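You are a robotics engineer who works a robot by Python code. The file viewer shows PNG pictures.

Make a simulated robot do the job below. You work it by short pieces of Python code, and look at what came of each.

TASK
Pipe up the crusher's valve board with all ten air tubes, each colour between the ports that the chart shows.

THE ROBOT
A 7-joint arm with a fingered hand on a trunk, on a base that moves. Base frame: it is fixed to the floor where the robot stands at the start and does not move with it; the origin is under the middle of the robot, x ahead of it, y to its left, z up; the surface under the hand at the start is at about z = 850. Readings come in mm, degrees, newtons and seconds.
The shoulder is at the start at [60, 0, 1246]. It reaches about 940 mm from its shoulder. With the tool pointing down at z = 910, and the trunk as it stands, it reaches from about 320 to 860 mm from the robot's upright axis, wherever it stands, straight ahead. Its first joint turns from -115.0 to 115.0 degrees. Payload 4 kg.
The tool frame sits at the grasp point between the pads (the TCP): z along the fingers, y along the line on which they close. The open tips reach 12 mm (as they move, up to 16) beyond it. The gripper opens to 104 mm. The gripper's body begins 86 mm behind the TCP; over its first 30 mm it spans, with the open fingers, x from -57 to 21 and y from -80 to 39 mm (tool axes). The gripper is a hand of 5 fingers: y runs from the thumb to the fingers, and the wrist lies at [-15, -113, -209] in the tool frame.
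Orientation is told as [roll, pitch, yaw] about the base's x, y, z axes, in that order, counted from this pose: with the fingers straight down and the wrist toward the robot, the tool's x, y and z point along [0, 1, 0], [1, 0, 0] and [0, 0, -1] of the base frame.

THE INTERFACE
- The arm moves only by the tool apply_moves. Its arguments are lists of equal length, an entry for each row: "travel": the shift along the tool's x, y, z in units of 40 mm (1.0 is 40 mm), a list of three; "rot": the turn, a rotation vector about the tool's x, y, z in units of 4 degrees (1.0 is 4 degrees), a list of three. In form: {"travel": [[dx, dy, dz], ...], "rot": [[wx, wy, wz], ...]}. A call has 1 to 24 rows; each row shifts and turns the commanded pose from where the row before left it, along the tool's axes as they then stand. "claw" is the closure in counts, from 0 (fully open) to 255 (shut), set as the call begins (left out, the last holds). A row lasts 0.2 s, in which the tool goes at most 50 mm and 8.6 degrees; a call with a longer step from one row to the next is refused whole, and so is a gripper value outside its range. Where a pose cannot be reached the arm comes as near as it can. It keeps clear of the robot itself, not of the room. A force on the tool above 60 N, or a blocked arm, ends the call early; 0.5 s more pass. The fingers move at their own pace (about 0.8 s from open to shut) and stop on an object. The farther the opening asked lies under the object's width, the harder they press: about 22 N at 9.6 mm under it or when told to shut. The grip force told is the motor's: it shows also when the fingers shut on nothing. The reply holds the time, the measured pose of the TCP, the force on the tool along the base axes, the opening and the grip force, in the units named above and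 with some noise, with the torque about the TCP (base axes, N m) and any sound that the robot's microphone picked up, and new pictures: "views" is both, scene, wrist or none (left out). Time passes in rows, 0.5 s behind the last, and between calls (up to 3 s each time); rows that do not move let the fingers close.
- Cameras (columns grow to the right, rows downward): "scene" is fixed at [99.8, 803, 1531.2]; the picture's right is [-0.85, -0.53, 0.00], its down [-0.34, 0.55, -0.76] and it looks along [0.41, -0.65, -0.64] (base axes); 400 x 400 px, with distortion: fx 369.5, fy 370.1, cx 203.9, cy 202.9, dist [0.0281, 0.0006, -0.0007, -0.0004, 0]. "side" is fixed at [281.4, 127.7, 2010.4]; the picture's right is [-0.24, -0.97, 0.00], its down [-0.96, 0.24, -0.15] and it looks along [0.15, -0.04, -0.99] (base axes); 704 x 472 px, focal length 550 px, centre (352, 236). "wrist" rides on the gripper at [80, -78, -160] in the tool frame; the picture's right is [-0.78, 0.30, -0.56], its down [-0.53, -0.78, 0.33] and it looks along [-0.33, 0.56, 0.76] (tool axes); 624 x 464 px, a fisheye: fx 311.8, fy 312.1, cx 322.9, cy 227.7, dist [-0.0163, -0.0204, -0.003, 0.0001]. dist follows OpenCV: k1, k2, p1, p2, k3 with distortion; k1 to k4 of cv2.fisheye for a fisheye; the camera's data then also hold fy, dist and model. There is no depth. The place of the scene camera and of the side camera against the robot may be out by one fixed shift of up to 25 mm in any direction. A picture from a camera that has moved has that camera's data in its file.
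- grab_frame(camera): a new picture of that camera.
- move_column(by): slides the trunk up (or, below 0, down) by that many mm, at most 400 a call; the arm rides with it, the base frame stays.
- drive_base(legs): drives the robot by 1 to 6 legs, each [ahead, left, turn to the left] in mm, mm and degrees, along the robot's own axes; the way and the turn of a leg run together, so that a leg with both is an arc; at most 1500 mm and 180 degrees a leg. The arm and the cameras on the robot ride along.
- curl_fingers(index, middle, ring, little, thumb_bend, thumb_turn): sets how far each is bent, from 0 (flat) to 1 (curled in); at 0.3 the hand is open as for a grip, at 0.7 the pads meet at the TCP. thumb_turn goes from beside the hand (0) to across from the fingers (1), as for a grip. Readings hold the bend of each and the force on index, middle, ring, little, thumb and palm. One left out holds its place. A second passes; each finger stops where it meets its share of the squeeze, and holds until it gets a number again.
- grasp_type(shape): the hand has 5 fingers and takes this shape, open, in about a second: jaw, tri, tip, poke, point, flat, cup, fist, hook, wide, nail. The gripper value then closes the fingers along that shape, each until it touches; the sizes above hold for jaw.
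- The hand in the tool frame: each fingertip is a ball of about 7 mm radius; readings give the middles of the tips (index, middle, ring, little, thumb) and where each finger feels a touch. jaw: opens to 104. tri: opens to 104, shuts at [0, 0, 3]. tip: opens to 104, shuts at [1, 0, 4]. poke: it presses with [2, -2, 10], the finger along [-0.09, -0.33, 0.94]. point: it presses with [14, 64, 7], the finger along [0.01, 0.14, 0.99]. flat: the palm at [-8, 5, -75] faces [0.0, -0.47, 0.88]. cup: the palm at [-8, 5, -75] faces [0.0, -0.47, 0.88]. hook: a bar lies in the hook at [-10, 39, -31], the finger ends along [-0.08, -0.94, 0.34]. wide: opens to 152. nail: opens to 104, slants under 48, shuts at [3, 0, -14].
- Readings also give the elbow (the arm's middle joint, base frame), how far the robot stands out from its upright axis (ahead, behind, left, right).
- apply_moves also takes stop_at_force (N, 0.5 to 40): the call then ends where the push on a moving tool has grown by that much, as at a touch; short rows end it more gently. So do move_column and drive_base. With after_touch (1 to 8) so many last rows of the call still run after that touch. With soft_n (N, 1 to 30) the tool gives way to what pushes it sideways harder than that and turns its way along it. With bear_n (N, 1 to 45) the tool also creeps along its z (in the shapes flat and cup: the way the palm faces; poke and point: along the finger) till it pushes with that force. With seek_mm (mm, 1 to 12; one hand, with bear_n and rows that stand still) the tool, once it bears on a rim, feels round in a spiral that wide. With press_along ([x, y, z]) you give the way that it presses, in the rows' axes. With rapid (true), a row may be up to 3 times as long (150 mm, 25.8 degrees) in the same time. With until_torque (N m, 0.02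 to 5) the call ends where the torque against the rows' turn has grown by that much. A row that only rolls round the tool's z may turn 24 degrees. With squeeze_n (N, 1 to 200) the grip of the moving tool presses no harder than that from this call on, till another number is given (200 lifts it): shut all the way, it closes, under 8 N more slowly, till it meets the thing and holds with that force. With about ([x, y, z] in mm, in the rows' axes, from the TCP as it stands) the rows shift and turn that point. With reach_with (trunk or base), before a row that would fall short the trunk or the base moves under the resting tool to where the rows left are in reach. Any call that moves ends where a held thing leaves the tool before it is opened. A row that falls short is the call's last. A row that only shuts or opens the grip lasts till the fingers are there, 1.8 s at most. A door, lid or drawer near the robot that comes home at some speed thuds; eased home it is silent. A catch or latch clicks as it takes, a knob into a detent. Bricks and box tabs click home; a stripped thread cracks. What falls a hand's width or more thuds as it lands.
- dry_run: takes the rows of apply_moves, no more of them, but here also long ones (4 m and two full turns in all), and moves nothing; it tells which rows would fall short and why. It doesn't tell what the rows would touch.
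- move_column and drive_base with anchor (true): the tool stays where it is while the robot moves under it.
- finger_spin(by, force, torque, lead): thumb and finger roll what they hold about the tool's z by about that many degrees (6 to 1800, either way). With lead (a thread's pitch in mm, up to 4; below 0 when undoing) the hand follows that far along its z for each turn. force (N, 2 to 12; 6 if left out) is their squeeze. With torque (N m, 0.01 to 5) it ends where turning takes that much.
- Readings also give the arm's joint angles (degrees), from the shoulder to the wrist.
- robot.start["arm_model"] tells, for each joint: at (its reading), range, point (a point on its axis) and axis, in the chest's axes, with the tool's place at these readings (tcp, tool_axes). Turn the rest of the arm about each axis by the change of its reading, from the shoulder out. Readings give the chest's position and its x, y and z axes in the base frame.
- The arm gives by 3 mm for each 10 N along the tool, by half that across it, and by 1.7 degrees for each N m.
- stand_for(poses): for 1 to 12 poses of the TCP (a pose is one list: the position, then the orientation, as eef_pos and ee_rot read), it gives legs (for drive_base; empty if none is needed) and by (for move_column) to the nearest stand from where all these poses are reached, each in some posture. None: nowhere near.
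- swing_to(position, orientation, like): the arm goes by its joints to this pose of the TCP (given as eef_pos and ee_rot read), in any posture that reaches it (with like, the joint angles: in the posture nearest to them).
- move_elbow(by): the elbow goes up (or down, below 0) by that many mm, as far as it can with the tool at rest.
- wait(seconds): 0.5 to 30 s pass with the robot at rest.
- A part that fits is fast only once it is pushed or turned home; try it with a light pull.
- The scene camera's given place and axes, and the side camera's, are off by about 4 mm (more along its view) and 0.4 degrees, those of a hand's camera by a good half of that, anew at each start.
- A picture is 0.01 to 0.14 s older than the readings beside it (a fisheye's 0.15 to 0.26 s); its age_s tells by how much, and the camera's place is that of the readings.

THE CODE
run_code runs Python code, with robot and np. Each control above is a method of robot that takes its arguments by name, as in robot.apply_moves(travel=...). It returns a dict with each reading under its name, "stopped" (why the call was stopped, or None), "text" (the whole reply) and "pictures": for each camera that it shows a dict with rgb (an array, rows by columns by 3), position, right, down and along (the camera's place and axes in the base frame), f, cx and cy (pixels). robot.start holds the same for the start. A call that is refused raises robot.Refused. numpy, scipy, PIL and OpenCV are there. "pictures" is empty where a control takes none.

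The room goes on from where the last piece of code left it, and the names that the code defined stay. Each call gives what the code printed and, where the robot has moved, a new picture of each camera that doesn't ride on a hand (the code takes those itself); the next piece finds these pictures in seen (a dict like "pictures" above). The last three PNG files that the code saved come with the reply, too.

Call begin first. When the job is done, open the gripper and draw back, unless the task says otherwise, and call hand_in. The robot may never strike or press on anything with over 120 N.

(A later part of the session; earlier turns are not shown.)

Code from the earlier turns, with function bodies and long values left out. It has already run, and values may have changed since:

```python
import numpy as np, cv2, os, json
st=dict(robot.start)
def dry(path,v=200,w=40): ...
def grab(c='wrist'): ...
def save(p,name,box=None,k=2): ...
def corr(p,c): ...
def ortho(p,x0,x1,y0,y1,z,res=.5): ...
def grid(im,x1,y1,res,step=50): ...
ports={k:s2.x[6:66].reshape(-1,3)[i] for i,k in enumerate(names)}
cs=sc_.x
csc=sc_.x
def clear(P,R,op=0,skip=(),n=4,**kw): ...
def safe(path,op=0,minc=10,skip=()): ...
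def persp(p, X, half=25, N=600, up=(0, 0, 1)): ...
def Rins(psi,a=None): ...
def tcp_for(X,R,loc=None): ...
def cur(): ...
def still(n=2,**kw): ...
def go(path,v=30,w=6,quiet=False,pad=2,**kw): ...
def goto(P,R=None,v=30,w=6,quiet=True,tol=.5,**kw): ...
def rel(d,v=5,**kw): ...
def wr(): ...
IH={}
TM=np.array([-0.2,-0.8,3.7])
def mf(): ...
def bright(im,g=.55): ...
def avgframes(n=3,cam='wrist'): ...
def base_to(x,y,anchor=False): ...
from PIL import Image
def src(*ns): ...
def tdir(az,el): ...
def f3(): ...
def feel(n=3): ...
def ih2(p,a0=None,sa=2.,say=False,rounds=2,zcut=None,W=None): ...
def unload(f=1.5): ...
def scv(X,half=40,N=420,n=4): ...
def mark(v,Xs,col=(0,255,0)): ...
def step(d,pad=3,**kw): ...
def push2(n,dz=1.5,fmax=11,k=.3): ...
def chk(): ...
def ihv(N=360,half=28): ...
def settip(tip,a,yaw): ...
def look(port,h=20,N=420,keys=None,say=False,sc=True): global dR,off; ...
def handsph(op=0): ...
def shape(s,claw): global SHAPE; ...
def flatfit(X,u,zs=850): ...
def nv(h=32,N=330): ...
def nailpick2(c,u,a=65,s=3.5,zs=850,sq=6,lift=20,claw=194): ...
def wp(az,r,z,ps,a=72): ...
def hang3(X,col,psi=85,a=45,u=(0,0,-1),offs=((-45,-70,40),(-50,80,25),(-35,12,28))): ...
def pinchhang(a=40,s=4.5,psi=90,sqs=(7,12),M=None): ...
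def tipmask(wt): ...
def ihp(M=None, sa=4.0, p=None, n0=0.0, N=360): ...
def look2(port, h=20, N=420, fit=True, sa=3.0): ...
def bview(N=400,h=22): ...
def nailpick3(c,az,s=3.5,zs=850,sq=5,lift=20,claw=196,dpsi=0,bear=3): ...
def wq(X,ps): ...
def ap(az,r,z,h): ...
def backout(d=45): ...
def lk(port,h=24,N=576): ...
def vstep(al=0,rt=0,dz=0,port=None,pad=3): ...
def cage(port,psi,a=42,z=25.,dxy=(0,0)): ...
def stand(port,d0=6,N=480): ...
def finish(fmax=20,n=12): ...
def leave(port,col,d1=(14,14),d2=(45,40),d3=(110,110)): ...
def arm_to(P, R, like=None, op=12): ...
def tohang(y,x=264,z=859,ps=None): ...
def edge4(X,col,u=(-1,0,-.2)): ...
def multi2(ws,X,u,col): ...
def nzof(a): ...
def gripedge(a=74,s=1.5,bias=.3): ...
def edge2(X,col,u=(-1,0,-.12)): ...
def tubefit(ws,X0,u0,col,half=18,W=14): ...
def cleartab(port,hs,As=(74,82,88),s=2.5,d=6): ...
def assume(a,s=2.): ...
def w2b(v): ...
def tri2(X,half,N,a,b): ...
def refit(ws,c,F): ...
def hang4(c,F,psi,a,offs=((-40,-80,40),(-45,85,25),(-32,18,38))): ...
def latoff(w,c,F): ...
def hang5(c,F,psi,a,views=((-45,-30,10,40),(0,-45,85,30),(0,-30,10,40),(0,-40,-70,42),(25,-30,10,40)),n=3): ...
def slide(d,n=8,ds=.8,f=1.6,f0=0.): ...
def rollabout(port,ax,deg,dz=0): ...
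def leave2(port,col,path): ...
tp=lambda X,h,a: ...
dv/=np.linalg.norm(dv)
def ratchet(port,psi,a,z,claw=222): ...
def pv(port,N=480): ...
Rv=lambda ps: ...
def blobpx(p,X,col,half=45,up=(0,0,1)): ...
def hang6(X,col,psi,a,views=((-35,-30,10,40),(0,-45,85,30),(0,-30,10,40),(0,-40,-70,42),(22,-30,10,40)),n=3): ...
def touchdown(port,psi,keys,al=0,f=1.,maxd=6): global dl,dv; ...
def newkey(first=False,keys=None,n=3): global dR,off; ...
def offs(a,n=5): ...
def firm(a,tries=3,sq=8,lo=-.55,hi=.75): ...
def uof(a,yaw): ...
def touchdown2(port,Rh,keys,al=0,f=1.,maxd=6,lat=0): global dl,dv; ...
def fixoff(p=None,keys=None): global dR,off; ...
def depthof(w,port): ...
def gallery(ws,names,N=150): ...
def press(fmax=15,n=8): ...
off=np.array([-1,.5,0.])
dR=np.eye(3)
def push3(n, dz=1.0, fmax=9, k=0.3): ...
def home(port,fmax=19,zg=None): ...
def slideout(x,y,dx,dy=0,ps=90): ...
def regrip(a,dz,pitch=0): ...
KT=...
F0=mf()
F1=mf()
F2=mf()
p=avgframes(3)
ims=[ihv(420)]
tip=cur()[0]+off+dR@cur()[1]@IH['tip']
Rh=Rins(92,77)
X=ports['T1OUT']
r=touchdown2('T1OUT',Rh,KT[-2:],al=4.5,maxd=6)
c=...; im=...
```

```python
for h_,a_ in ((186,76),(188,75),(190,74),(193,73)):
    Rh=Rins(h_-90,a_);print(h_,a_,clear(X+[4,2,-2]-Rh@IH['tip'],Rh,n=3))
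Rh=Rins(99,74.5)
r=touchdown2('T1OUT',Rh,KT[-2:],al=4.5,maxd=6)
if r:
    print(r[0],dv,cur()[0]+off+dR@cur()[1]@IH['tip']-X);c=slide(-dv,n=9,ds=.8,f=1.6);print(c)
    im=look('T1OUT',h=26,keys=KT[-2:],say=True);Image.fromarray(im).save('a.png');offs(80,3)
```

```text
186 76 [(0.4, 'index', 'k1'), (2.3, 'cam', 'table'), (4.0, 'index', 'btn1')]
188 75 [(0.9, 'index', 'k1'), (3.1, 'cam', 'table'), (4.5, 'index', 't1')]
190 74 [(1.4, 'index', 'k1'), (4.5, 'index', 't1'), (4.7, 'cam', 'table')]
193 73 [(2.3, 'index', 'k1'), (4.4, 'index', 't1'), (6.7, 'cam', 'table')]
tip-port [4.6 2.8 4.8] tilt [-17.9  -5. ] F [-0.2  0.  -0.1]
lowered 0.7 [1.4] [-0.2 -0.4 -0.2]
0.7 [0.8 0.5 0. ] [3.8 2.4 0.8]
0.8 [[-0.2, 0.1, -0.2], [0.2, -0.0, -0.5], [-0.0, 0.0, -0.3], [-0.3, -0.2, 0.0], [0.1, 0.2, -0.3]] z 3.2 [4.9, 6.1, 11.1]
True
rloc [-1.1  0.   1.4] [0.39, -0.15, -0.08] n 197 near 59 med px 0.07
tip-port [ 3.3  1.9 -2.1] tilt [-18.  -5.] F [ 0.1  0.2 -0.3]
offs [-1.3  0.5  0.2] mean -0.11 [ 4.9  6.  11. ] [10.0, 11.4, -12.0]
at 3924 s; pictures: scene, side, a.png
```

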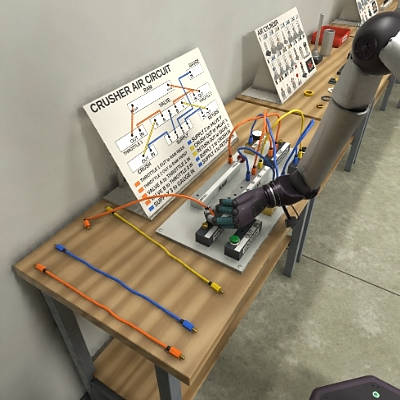

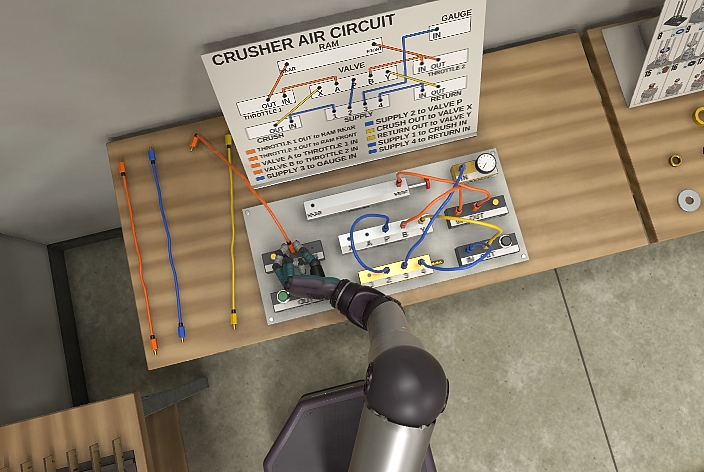

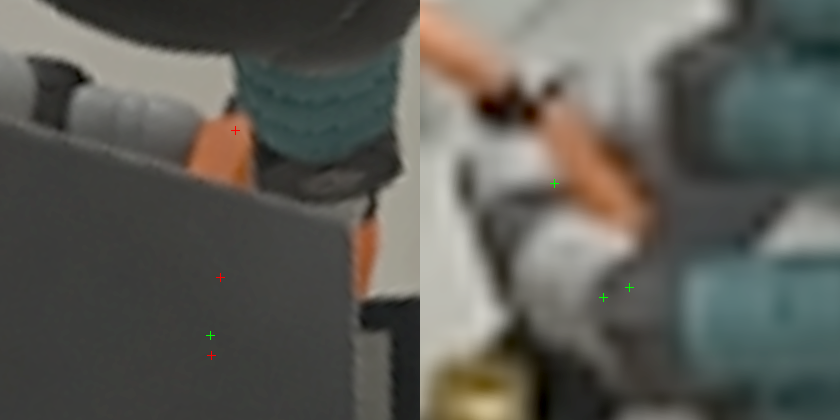

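```python
f0=mf();print(f0)
for i in range(3):
    step([0,0,-.8],pad=2);F_=mf();print('down',F_)
    if F_[2]>1.5: break
for i in range(4):
    step([-1.,-.15,-.3*(F_[2]<2)],pad=2);F_=mf();print('back',i,F_,np.round(feel(1)[0]@nzof(90),1))
Image.fromarray(bright(mark(scv(X+[0,0,15],30,420,n=4),[X]),.7)).save('a.png')
```

```text
[-0.7  0.5 -0.6]
down [0.8 0.  0.2]
down [ 1.1 -0.2  1.3]
down [2.1 0.8 3.3]
back 0 [2.3 0.7 4. ] [-0.5 -0.9  0.5]
back 1 [3.1 1.1 3.9] [-0.3 -0.9  0.2]
back 2 [4.4 0.5 4.7] [-0.2 -0.4  0.2]
back 3 [5.1 0.1 4.7] [-0.8 -0.3 -0.5]
at 3933 s; pictures: scene, side, a.png
```

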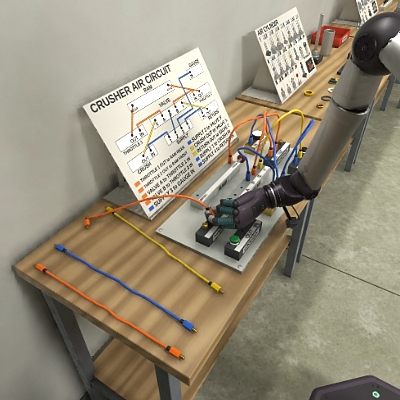

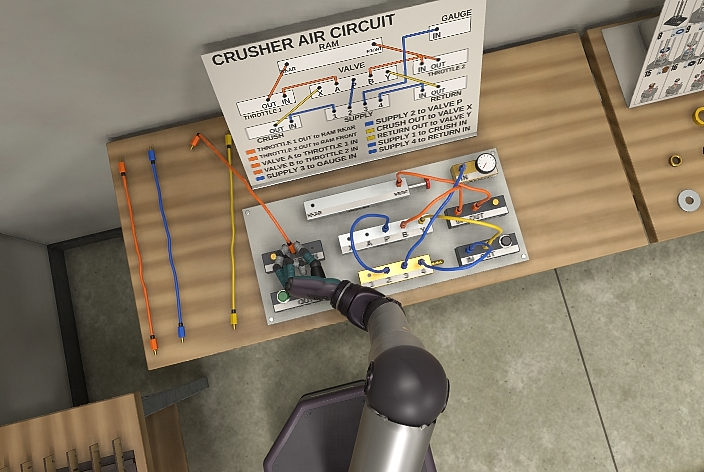

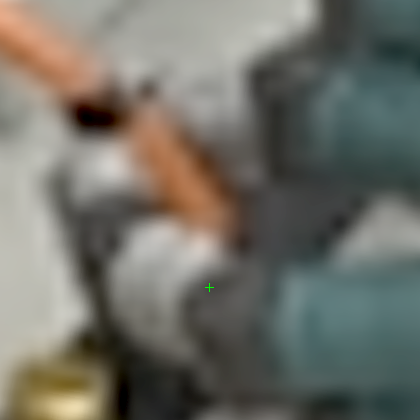

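```python
still(3,squeeze_n=7);F_=mf();print(F_,st['finger forces'])
ims=[]
for i in range(7):
    dz=np.clip((F_[2]-3.5)*.25,-.5,.5)
    step([-1.,-.15+np.clip(F_[1]*.2,-.3,.3),dz],pad=3);F_=mf();o,Ff=feel(1);print('back',i,F_,np.round(o@nzof(90),1),Ff)
    if F_[0]>6.5 or Ff[2]<2: break
im=look('T1OUT',h=26,keys=KT[-2:],say=True);Image.fromarray(im).save('a.png');print('grip',cur()[0]+off+dR@cur()[1]@TM-X)
```

```text
[4.9 0.6 4.7] [3.4, 4.2, 0.0, 0.1, 7.6, 0.1]
back 0 [4.5 0.2 4.1] [ 0.  -0.3  1.9] [2.4 3.6 6.4]
back 1 [4.  0.  3.2] [-0.8  1.   0.3] [2.6 3.1 6.2]
back 2 [4.2 0.3 3.4] [-0.7  0.5  0.8] [2.6 3.3 6.4]
back 3 [3.6 0.5 2.9] [-0.5  0.9  0.1] [2.9 3.4 6.2]
back 4 [3.6 0.4 3.1] [ 0.1  1.  -0.7] [2.3 3.5 6.3]
back 5 [ 2.9 -0.2  2.8] [0.  1.  0.3] [2.1 3.4 6.2]
back 6 [ 2.9 -0.2  1.9] [-0.7  0.7  1.2] [1.9 3.2 5.7]
rloc [-0.1 -0.4  0.8] [0.32, -0.22, -0.12] n 194 near 59 med px 0.06
tip-port [-6.3  0.1 -4.7] tilt [-17.9  -5.1] F [ 2.9 -0.2  1.9]
grip [ 0.2  1.8 16.7]
at 3940 s; pictures: scene, side, a.png
```

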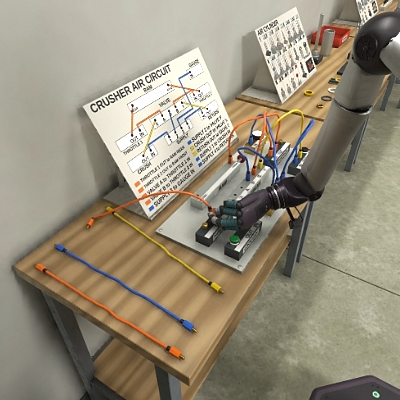

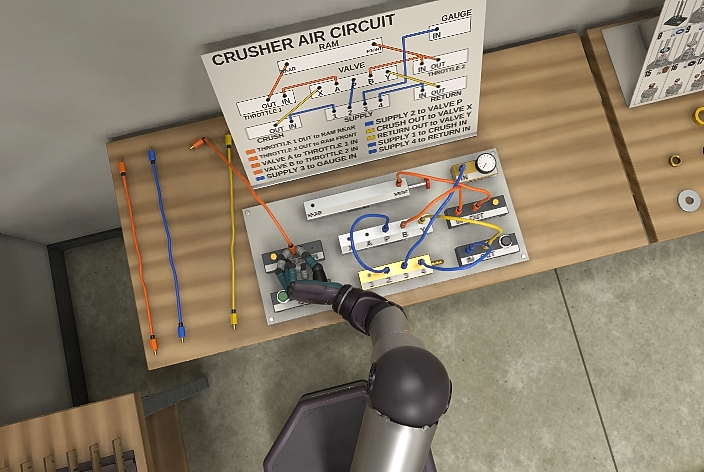

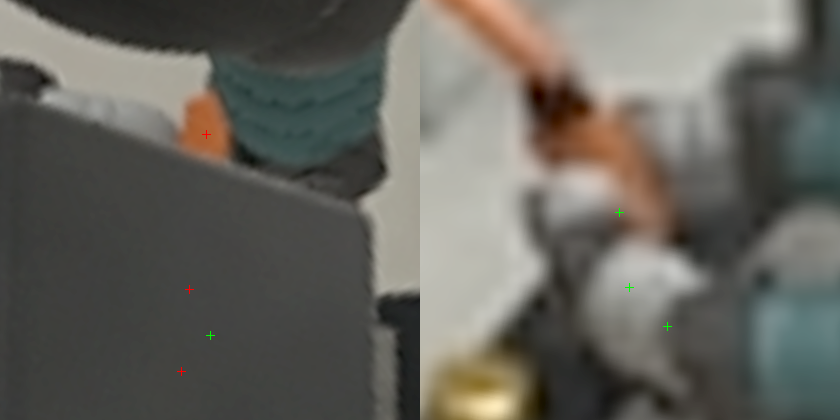

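```python
still(2,squeeze_n=10)
v=scv(X+[0,0,15],34,480,n=10);v2=persp(corr(avgframes(8,'side'),cs),X+[0,0,20],45,480,up=(1,0,0))
pts=[X,X+[0,0,10],X+[0,0,20],X+[0,0,30],ports['T1IN'],np.array([456,254,907.])]
Image.fromarray(np.hstack([bright(mark(v,pts),.7),bright(mark(v2,pts),.7)])).save('a.png')
print(mf());step([1.5,0,0]);print(mf());step([0,1.5,0]);print(mf());step([0,-3,0]);print(mf());step([0,1.5,0]);print(mf());offs(90,3);f3()
```

```text
[ 3.1 -0.7  2.5]
[-0.3  0.2  1.3]
[-0.1  0.1  0.5]
[-0.1  0.4 -0. ]
[ 0.   0.2 -0.2]
offs [1.3 6.9 2.1] mean 3.09 [4.5 4.6 8.6] [8.1, 9.5, -9.6]
bend [0.69, 0.68, 0.69] ff [4.5, 4.6, 8.6] tips [[8.2, 8.1, 3.9], [-9.0, 9.5, 3.9], [-1.4, -9.6, 3.1]] ['touch: [[8.3, 3.4, 5.5], [-6.1, 8.6, 10.7], -, -, [-0.3, -4.0, 5.2]]'] F [0.2, 0.2, -0.9]
at 3945 s; pictures: scene, side, a.png
```

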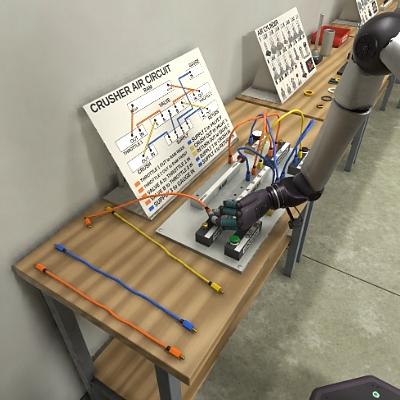

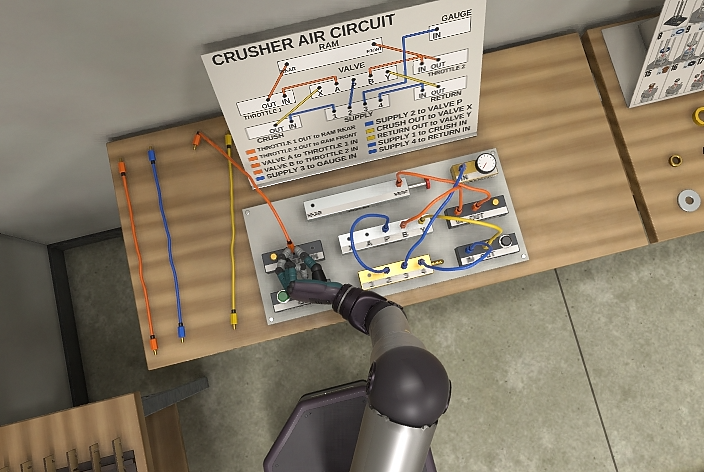

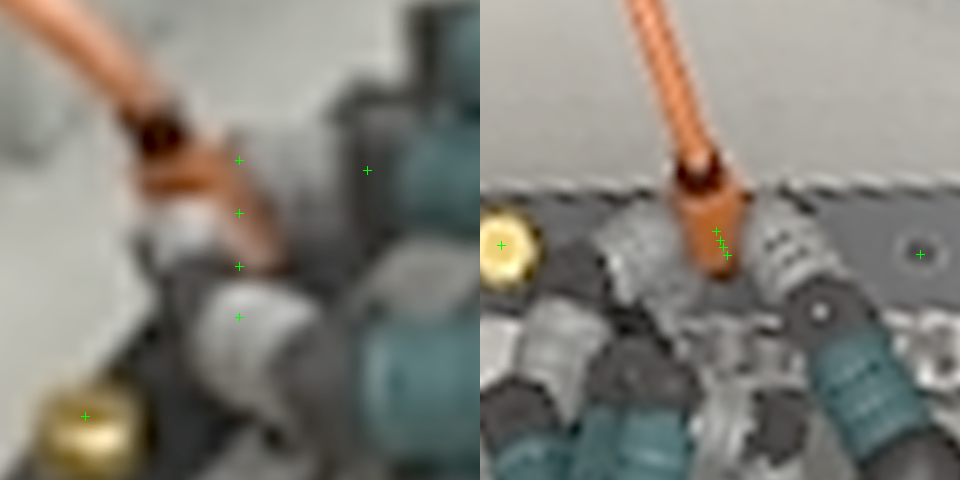

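```python
still(1,squeeze_n=6);p_,R_=cur();M=np.array([-2,-1,7.])
path=[(p_+[0,0,22],R_),(tcp_for([440,290,950],Rins(98,45),M),Rins(98,45)),(tcp_for([380,390,895],Rins(92,12),M),Rins(92,12)),(tcp_for([340,410,872],Rv(90),M),Rv(90))]
if safe(path,op=0,minc=1):
    go(path,v=25,w=8,quiet=True);chk();offs(100,2);save(bright(grab()['rgb'],.8),'a.png',k=1.5)
```

```text
!! 3946.7 [0.0, -1.2, 0.5] stopped in row 3: the held thing left the tool; the commanded pose is now the measured one
t 3946.7 pos [454.2, 215.9, 918.3] rot [-74.3, 0.0, 99.0] F [0.0, -1.2, 0.5] T [0.01, 0.02, 0.03] w 0.1 ff [0.1, 0.1, 0.0, 0.0, 0.0, 0.1] stop stopped in row 3: the held thing left the tool; the commanded pose is now the measured one ["joints allow a turn about the tool's z of: [120.0, -150.0]", 'stopped in row 3: the held thing left the tool; the commanded pose is now the measured one']
ff [0.1, 0.1, 0.0] tips [[9.5, 4.0, 3.7], [-9.1, 5.1, 4.1], [-0.2, -5.7, 2.6]] F [ 0.  -1.2  0.5] q [28.0, 74.0, 4.0, 93.0, -78.0, -71.0, -69.0]
offs [nan nan nan] mean nan [0.1 0.1 0. ] [4.3, 3.3, -3.3]
at 3948 s; pictures: scene, side, a.png
```

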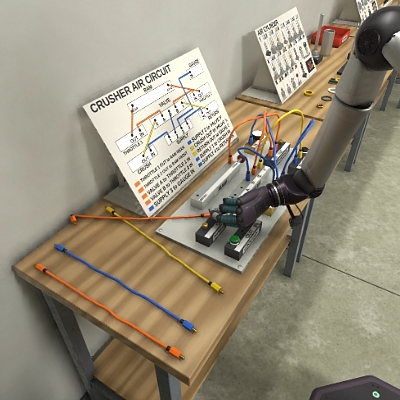

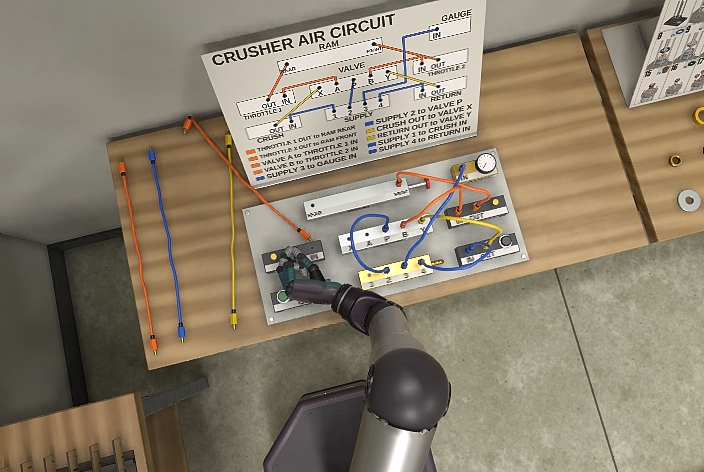

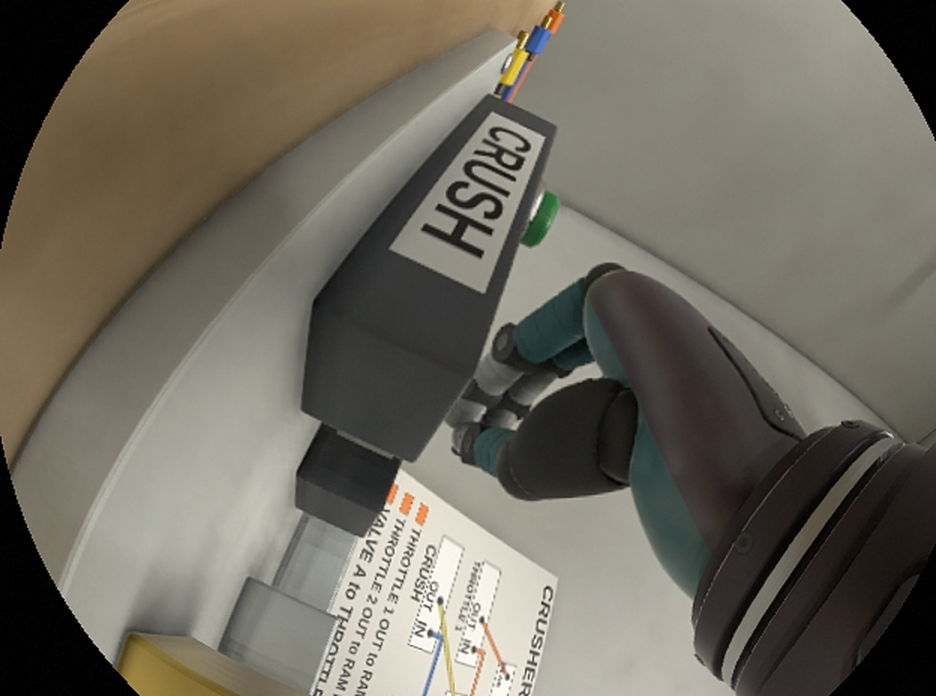

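```python
IH['held']=False;still(4,claw=205,squeeze_n=12);p_,R_=cur()
path=[(p_+[-10,0,50],R_),(np.array([400,260,1020.]),Rins(95,35)),(np.array([470,380,990.]),Rv(90))]
if safe(path,op=10,minc=2): go(path,v=25,w=8,quiet=True);still(2)
w=wr();save(bright(w['rgb'],.8),'a.png',k=1.4)
Image.fromarray(bright(grid(ortho(w,300,800,120,570,856,.6),800,570,.6),.8)).save('b.png')
```

```text
at 3954 s; pictures: scene, side, a.png, b.png
```

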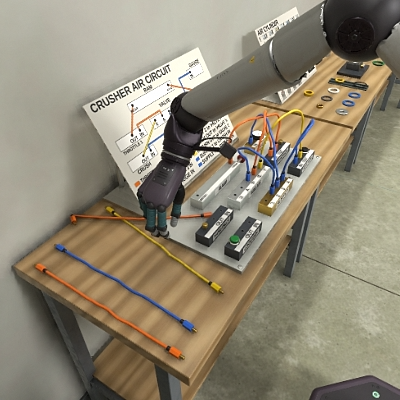

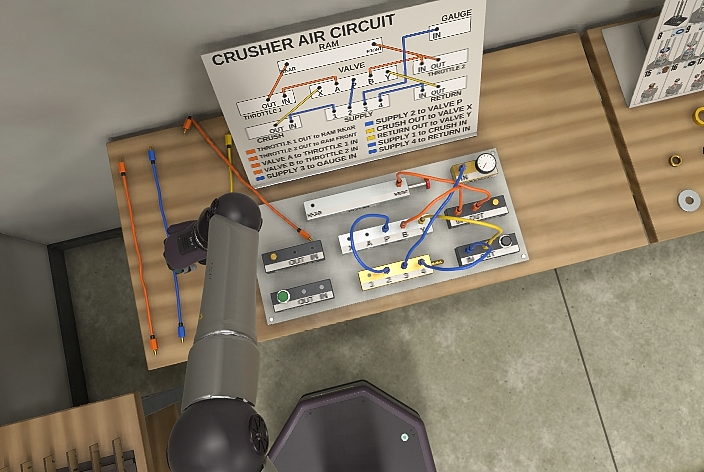

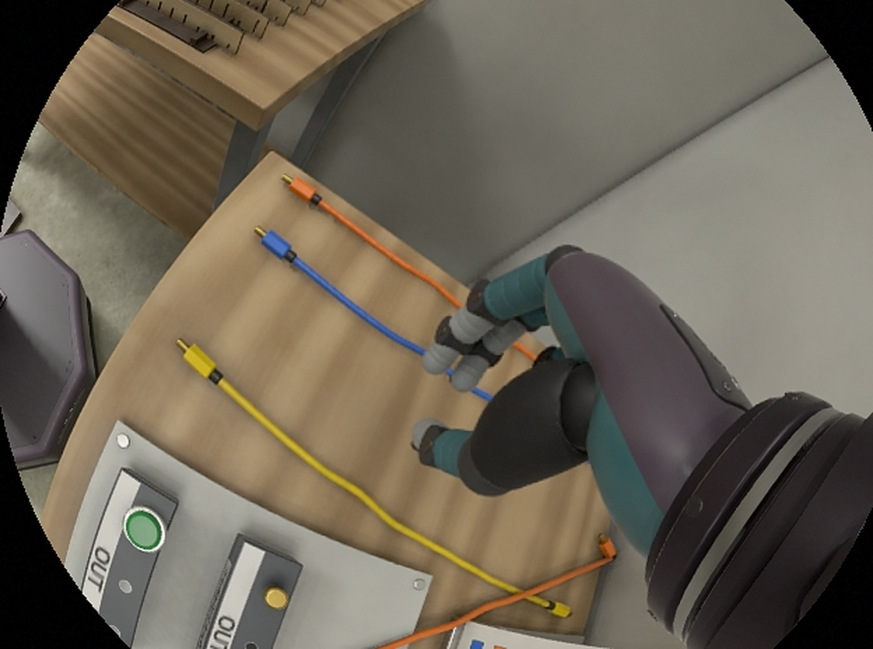

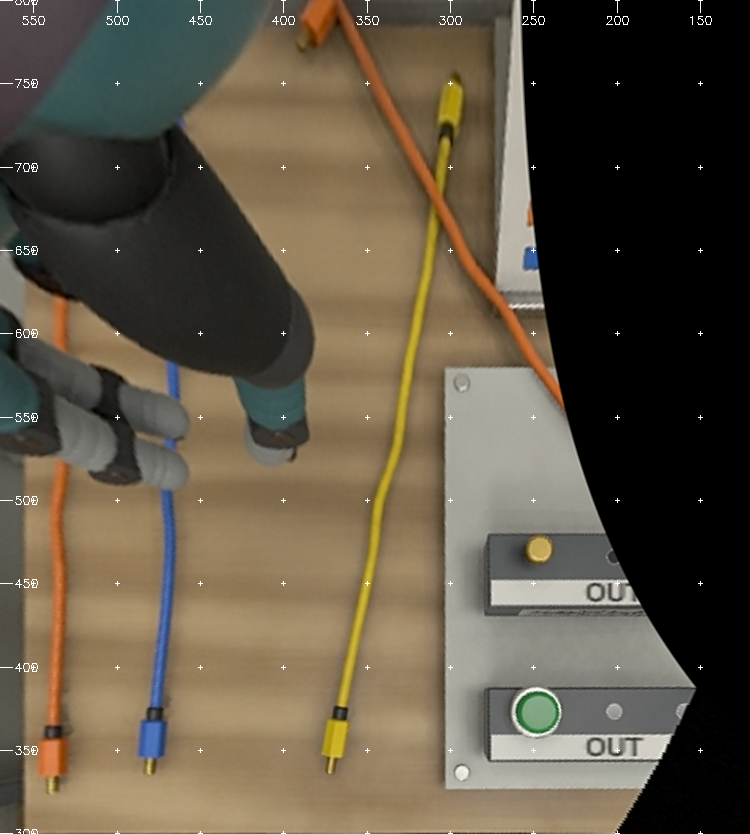

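```python
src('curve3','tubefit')
path=[(np.array([520,400,960.]),Rins(110,25))]
if safe(path,op=10,minc=5): go(path,v=25,w=8,quiet=True);still(2)
w2=wr();save(bright(w2['rgb'],.8),'a.png',k=1.4)
s1=corr(avgframes(4,'scene'),csc);s2=corr(avgframes(4,'side'),cs)
Image.fromarray(np.hstack([bright(persp(s1,[640,290,860],200,600)['rgb'],.8),bright(persp(s2,[640,290,860],200,600,up=(1,0,0))['rgb'],.8)])).save('b.png')
```

```text
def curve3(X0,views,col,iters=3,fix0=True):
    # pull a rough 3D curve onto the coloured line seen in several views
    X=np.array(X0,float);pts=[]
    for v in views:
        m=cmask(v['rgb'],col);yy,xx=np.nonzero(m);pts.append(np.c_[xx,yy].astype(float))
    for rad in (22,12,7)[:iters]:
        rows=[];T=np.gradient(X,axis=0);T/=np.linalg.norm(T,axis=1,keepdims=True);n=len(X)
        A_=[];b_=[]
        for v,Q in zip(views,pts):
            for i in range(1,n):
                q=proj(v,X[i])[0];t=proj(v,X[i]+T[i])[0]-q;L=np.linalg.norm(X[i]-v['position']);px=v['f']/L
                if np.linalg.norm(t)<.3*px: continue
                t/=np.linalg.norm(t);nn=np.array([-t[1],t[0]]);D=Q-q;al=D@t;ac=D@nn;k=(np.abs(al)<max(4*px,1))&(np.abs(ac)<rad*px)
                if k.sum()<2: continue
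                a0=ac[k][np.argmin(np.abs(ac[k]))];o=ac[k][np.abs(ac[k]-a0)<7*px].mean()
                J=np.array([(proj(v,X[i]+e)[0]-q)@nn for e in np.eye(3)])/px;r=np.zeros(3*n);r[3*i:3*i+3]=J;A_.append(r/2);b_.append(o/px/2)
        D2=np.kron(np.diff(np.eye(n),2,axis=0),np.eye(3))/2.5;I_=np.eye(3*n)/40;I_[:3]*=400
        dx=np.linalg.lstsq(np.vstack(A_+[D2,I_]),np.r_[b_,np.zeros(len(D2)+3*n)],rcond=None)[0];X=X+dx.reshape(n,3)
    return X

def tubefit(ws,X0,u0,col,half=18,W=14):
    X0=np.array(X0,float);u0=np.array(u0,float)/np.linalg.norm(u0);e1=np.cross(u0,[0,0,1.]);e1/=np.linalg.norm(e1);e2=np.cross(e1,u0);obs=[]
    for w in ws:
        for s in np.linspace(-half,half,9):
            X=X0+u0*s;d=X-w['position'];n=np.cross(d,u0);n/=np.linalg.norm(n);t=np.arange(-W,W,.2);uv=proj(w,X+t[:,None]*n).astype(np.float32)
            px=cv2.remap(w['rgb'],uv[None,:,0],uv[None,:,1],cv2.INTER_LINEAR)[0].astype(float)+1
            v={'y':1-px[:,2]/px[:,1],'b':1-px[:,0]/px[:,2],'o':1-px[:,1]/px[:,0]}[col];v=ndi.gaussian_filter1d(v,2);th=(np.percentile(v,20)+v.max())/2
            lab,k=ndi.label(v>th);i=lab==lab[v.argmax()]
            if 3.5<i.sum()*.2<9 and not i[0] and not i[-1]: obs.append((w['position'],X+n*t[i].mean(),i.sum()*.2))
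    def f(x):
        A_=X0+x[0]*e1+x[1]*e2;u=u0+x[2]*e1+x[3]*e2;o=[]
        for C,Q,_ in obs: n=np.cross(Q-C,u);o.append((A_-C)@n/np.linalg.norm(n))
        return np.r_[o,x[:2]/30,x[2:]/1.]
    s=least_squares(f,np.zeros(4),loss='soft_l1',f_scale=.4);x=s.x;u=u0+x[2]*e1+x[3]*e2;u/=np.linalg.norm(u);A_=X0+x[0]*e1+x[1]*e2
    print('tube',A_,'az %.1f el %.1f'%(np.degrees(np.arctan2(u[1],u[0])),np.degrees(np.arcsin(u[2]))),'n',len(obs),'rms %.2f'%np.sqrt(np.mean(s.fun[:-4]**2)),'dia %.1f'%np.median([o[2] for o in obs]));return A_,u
at 3956 s; pictures: scene, side, a.png, b.png
```

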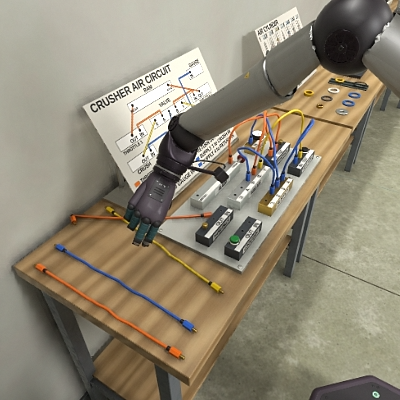

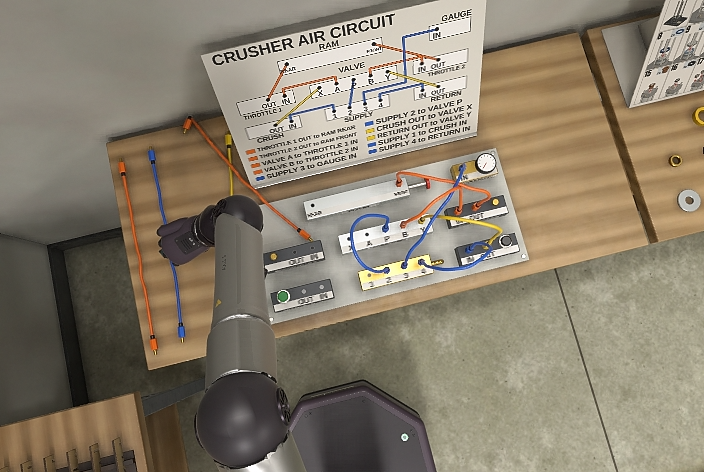

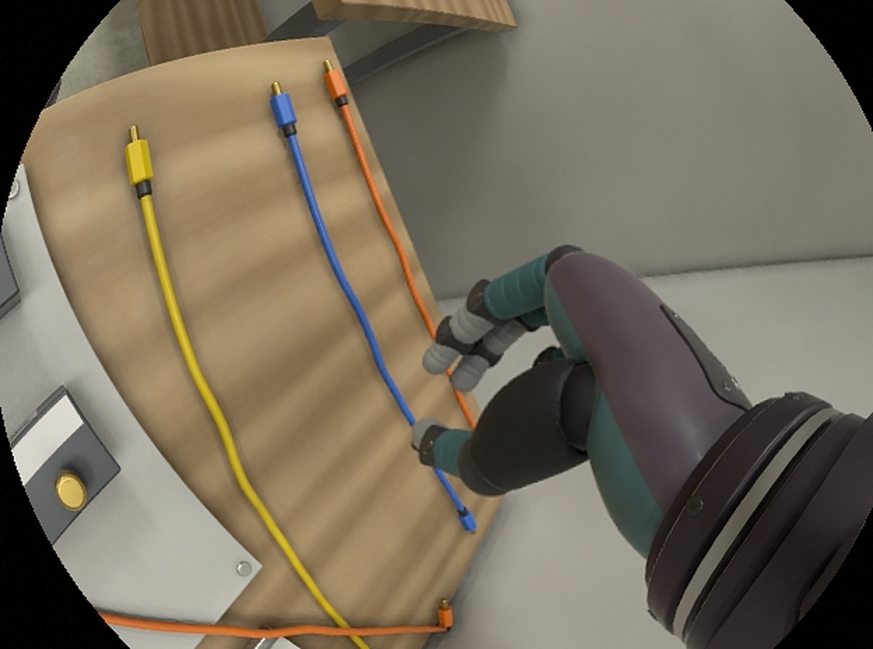

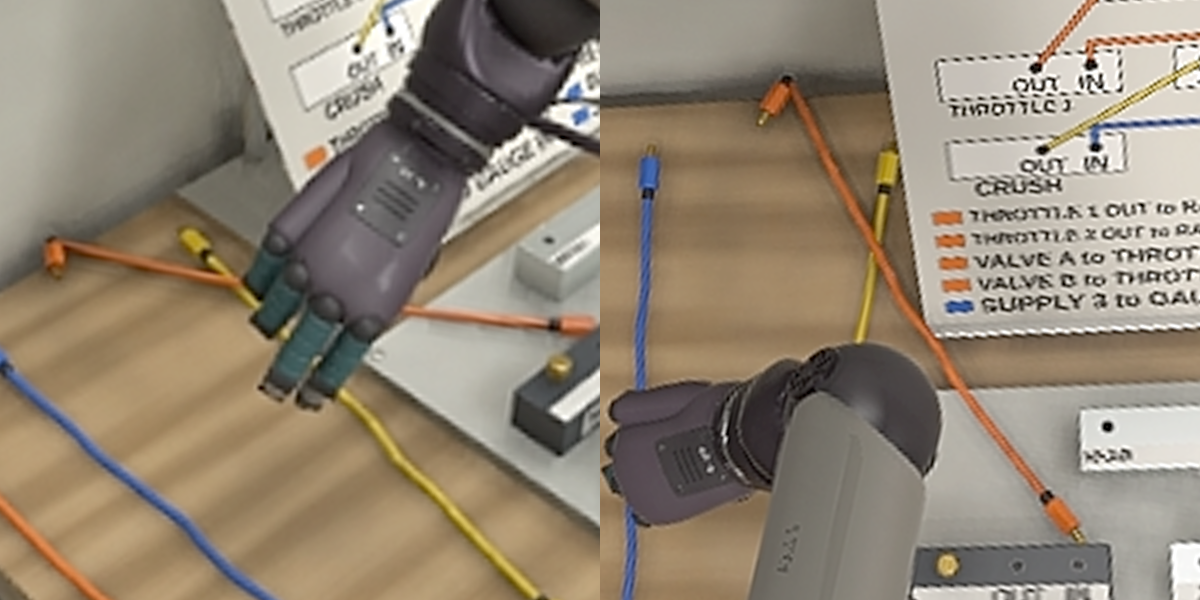

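```python
for X0 in ([540,222,864],[592,255,863],[650,290,861],[735,340,858]):
    try: tubefit([w,w2,s2,s1],X0,tdir(31,0),'o',half=14,W=12)
    except Exception as e: print(X0,e)
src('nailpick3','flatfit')
```

```text
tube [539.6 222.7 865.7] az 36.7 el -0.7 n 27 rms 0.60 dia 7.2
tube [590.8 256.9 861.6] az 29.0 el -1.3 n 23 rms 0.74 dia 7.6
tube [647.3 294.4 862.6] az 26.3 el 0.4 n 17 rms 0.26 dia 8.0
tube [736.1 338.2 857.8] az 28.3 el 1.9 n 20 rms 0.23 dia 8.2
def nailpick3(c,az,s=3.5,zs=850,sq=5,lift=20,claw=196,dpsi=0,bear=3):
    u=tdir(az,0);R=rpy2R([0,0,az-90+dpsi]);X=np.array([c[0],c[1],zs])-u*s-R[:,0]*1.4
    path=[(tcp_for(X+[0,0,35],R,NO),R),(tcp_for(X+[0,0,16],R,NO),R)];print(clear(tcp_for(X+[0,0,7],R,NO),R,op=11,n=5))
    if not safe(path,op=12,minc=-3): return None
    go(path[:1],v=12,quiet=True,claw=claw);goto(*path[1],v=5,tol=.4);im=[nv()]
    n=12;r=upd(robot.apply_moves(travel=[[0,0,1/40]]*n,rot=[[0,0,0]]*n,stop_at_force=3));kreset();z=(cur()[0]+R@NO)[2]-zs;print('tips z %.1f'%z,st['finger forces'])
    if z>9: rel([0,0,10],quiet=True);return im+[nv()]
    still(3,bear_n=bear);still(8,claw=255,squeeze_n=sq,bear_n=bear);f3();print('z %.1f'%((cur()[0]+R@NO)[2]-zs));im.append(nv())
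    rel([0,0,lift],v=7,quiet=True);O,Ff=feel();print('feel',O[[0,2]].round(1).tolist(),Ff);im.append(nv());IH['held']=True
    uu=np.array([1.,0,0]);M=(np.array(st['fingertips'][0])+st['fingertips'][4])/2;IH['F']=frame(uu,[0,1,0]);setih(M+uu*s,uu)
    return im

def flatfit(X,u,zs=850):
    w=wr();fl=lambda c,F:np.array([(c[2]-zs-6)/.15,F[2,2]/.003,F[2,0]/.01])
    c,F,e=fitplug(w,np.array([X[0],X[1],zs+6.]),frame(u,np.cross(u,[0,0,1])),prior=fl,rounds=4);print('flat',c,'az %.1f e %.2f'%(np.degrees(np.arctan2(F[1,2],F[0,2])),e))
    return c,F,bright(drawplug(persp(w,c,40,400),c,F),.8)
at 3956 s; pictures: none, as the robot has not moved
```

```python
tubeat=lambda x:np.array([x,256.9+(x-590.8)*.57,862])
for x in (596,600,604):
    for ps in (105,119):
        for a_ in (0,8):
            R=Rins(ps,a_+1e-3);P=tcp_for(tubeat(x)*[1,1,0]+[0,0,858.5+a_*.14],R,TM);print(x,ps,a_,[c for c in clear(P,R,op=8,n=6) if c[2]!='table'][:3])
R=Rins(112,4);P=tcp_for(tubeat(599)*[1,1,0]+[0,0,859],R,TM);print(dry([(P+[0,0,50],R),(P,R)])[:80])
```

```text
596 105 0 [(-0.4, 'index', 'plate'), (-0.3, 'curl', 'chart'), (7.1, 'thumb', 'chart')]
596 105 8 [(-0.8, 'index', 'plate'), (7.7, 'thumb', 'chart'), (8.6, 'mid', 'chart')]
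596 119 0 [(-3.7, 'index', 'plate'), (3.4, 'curl', 'chart'), (3.9, 'thumb', 'chart')]
596 119 8 [(-4.0, 'index', 'plate'), (4.5, 'thumb', 'chart'), (10.1, 'mid', 'plate')]
600 105 0 [(-3.7, 'curl', 'chart'), (3.5, 'index', 'plate'), (3.6, 'thumb', 'chart')]
600 105 8 [(2.9, 'index', 'plate'), (4.2, 'thumb', 'chart'), (5.7, 'curl', 'chart')]
600 119 0 [(0.0, 'index', 'plate'), (0.4, 'thumb', 'chart'), (1.9, 'curl', 'chart')]
600 119 8 [(-0.3, 'index', 'plate'), (1.1, 'thumb', 'chart'), (8.1, 'curl', 'chart')]
604 105 0 [(-7.2, 'curl', 'chart'), (0.2, 'thumb', 'chart'), (4.9, 'mid', 'chart')]
604 105 8 [(0.8, 'thumb', 'chart'), (2.2, 'curl', 'chart'), (5.6, 'mid', 'chart')]
604 119 0 [(-3.0, 'thumb', 'chart'), (2.0, 'curl', 'chart'), (3.7, 'index', 'plate')]
604 119 8 [(-2.4, 'thumb', 'chart'), (2.9, 'index', 'plate'), (5.5, 'curl', 'chart')]
would fall short: row 1, 2 (row 1: joint 4 at its end (1 is at the shoulder); sh
at 3956 s; pictures: scene, side
```

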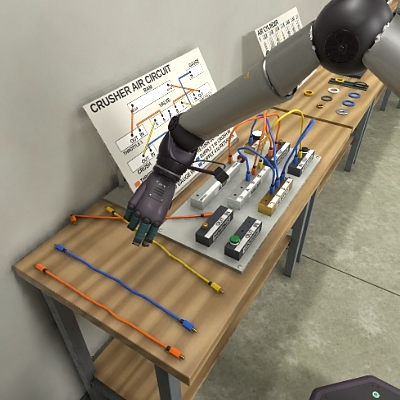

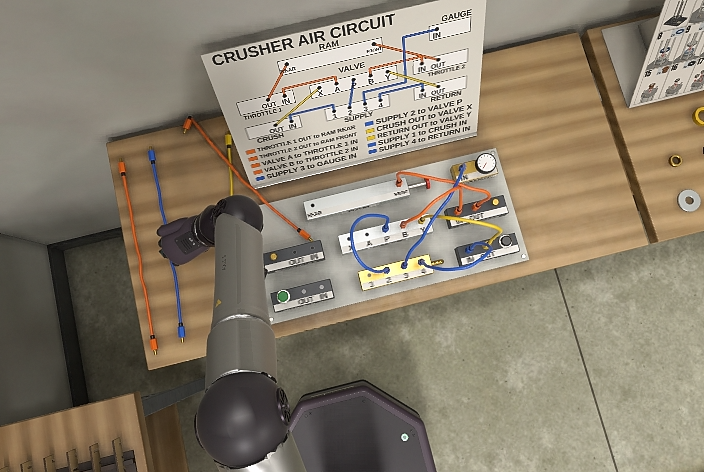

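```python
base_to(-48,249,anchor=True)
R=Rins(108,8);Xr=tubeat(599);P=tcp_for(Xr*[1,1,0]+[0,0,859.5],R,TM)
path=[(P+[-50,30,80],R),(P+[-15,0,45],R)]
if safe(path+[(P+[0,0,12],R)],op=8,minc=2):
    go(path[:1],v=25,quiet=True);still(2,claw=212);wa=wr();go(path[1:],v=15,quiet=True);still(2);wb=wr()
    A_,u_=tubefit([wa,wb,s1,w2],Xr,tdir(30,0),'o',half=14,W=12)
    Image.fromarray(bright(grid(ortho(wb,520,660,190,330,860,.25),660,330,.25),.8)).save('a.png');print(st['joint angles'])
```

```text
base [-54.2, 246.3, -0.2] [517.6, 401.2, 961.0]
tube [599.1 261.5 860.3] az 25.9 el -12.0 n 27 rms 1.59 dia 7.4
[3.2, 73.3, -12.6, 56.9, -128.5, -72.7, 34.9]
at 3964 s; pictures: scene, side, a.png
```

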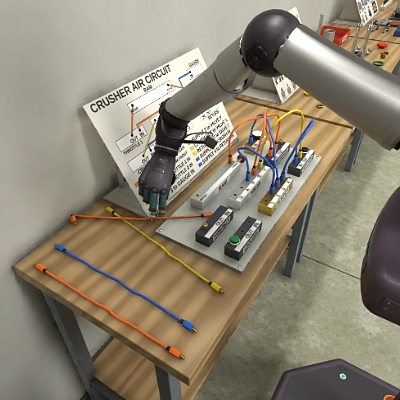

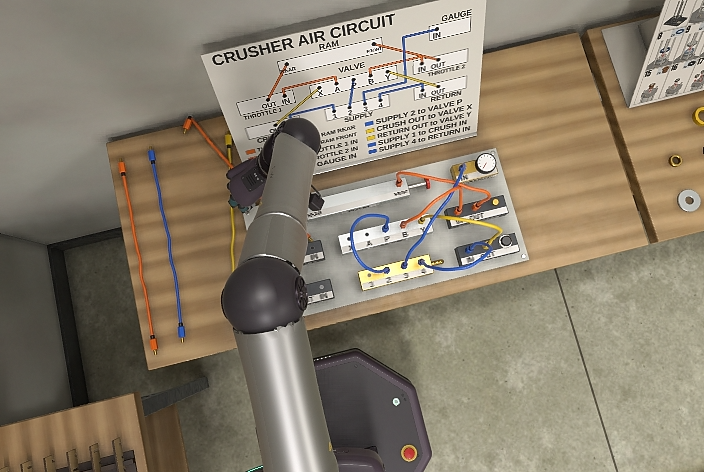

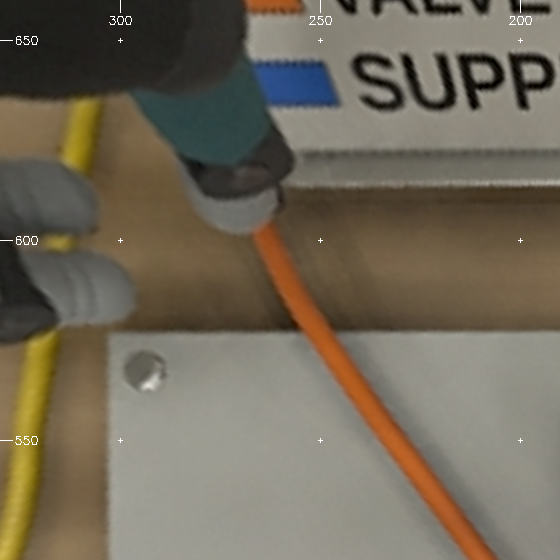

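```python
P=tcp_for([597.5,261,859.5],R,TM)
goto(P+[-2,0,14],R,v=8);r=go([(P+[0,0,-4],R)],v=2,stop_at_force=2,quiet=True);print(cur()[0]+R@TM,st['finger forces'],mf())
step([0,0,.6]);still(8,claw=250,squeeze_n=4);f3()
rel([-3,0,22],v=6,quiet=True,stop_at_force=3);f3()
wb=wr();save(bright(wb['rgb'],.8),'a.png',k=1.4)
```

```text
t 3966.9 pos [596.0, 260.4, 869.8] rot [-8.1, -0.1, 107.7] F [2.7, -0.4, -1.0] T [-0.03, 0.0, -0.05] w 19.8 ff [2.6, 0.0, 0.0, 0.0, 0.0, 0.1] stop stopped in row 6: the force on the tool changed by as much as was asked; the commanded pose now lies on the row's line, as far along as the tool got ['touch: [[13.8, 20.8, 5.2], -, -, -, -]', "joints allow a turn about the tool's z of: [290.0, -230.0]", "stopped in row 6: the force on the tool changed by as much as was asked; the commanded pose now lies on the row's line, as far along as the tool got"]
[596.9 259.9 866.2] [2.6, 0.0, 0.0, 0.0, 0.0, 0.1] [ 2.7 -0.4 -1. ]
bend [0.7, 0.69, 0.67] ff [0.0, 0.1, 0.0] tips [[7.9, 7.4, 4.5], [-9.0, 8.8, 3.8], [0.2, -11.3, 2.9]] [] F [0.1, 0.2, 0.4]
bend [0.7, 0.7, 0.68] ff [0.0, 0.0, 0.1] tips [[7.9, 7.4, 4.5], [-9.0, 6.9, 3.4], [-0.1, -10.5, 2.8]] [] F [0.8, 0.9, -0.2]
at 3972 s; pictures: scene, side, a.png
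```

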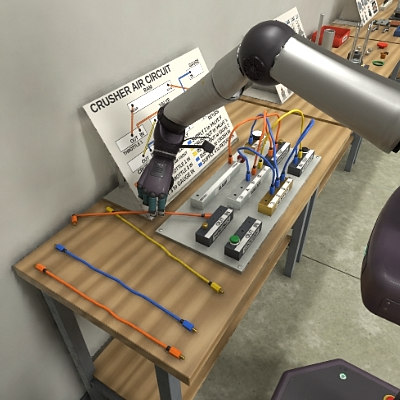

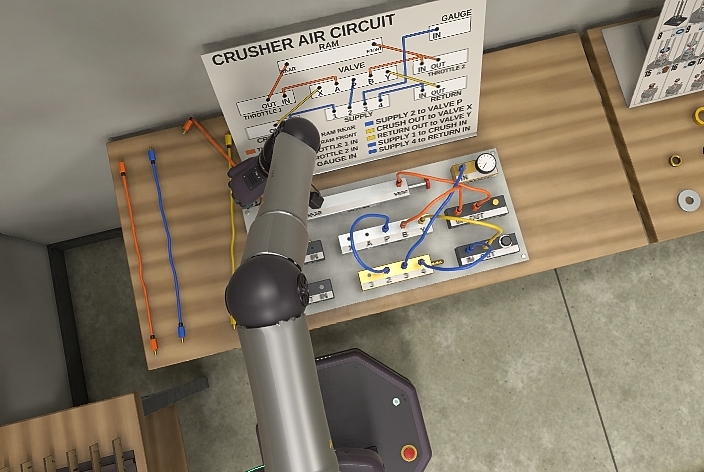

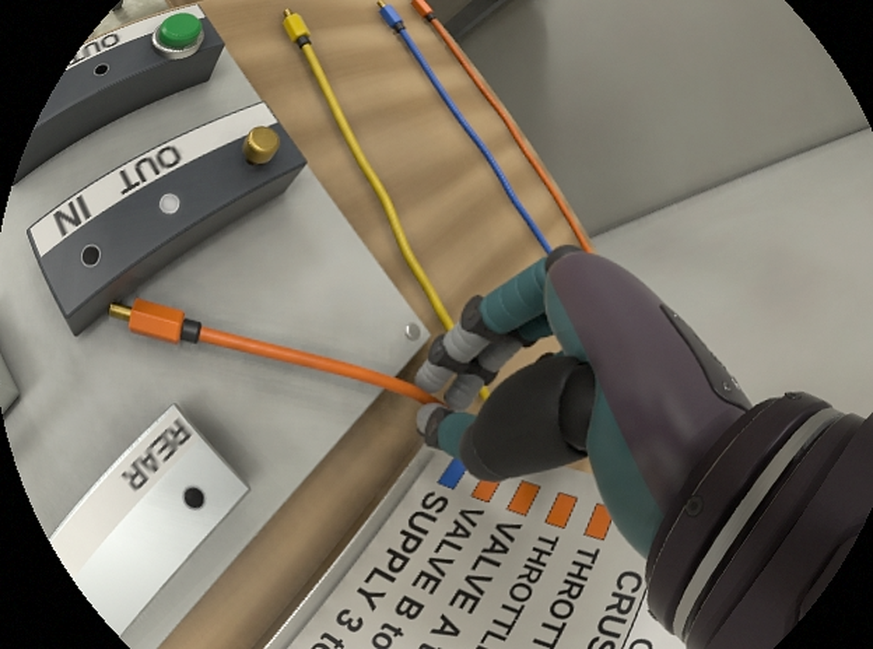

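```python
still(4,claw=220,squeeze_n=12);R=Rins(106,7);P=tcp_for([601,263,859.5],R,TM);print(clear(P,R,op=3,n=5))
goto(P+[0,0,16],R,v=8);r=go([(P+[0,0,-4],R)],v=2,stop_at_force=2,quiet=True);print(cur()[0]+R@TM,st['finger forces'],mf())
if (cur()[0]+R@TM)[2]<861.5:
    step([0,0,.5]);still(8,claw=250,squeeze_n=9);f3()
    rel([-3,0,22],v=6,quiet=True,stop_at_force=3);f3()
wb=wr();save(bright(wb['rgb'],.8),'a.png',k=1.4)
```

```text
[(1.2, 'index', 'table'), (3.2, 'thumb', 'table'), (3.3, 'mid', 'table'), (3.7, 'curl', 'chart'), (3.7, 'thumb', 'chart')]
t 3977.8 pos [599.6, 262.9, 864.3] rot [-7.0, -0.2, 106.3] F [-1.2, 0.1, 1.1] T [-0.02, 0.02, 0.0] w 14.6 ff [2.0, 0.0, 0.0, 0.0, 0.0, 0.0] stop stopped in row 11: the force on the tool changed by as much as was asked; the commanded pose now lies on the row's line, as far along as the tool got ['touch: [[12.5, 15.0, 11.4], -, -, -, -]', "joints allow a turn about the tool's z of: [280.0, -230.0]", "stopped in row 11: the force on the tool changed by as much as was asked; the commanded pose now lies on the row's line, as far along as the tool got"]
[600.4 262.3 860.7] [2.0, 0.0, 0.0, 0.0, 0.0, 0.0] [-1.2  0.1  1.1]
bend [0.7, 0.68, 0.68] ff [0.0, 0.0, 0.0] tips [[8.6, 6.0, 4.6], [-8.7, 8.8, 3.9], [1.1, -9.4, 2.9]] [] F [-0.1, 0.1, -0.3]
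bend [0.7, 0.69, 0.69] ff [0.0, 0.0, 0.0] tips [[8.3, 6.3, 3.9], [-8.5, 8.8, 4.1], [-0.4, -10.6, 3.1]] [] F [0.8, 0.1, -0.4]
at 3983 s; pictures: scene, side, a.png
```

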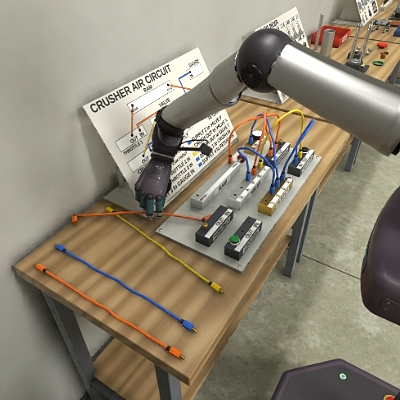

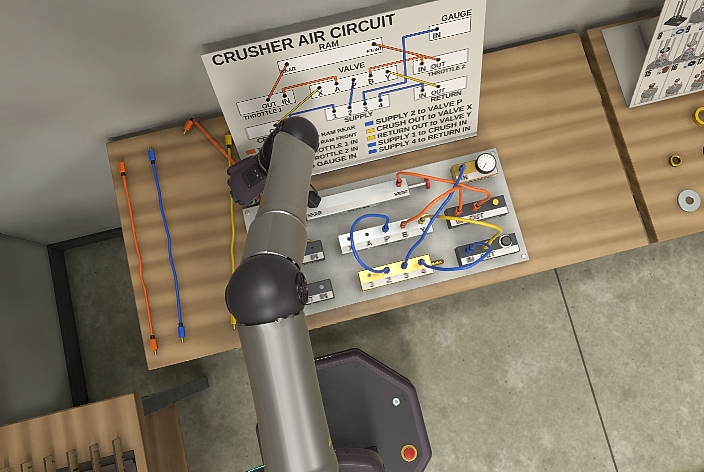

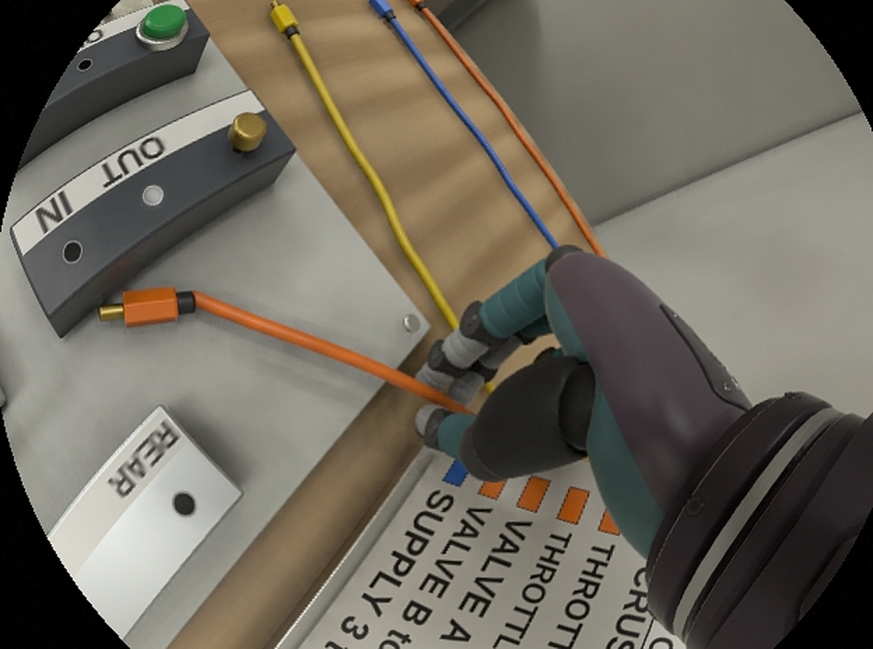

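```python
rp=lambda X,ps,a_=5:(tcp_for(X,Rins(ps,a_),TM),Rins(ps,a_))
path=[rp([592,285,910],105),rp([580,350,920],105),rp([560,425,920],95)]
if safe(path,op=0,minc=4): go(path,v=12,w=5,quiet=True,stop_at_force=3)
wb=wr();save(bright(wb['rgb'],.8),'a.png',k=1.4)
```

```text
at 3991 s; pictures: scene, side, a.png
```

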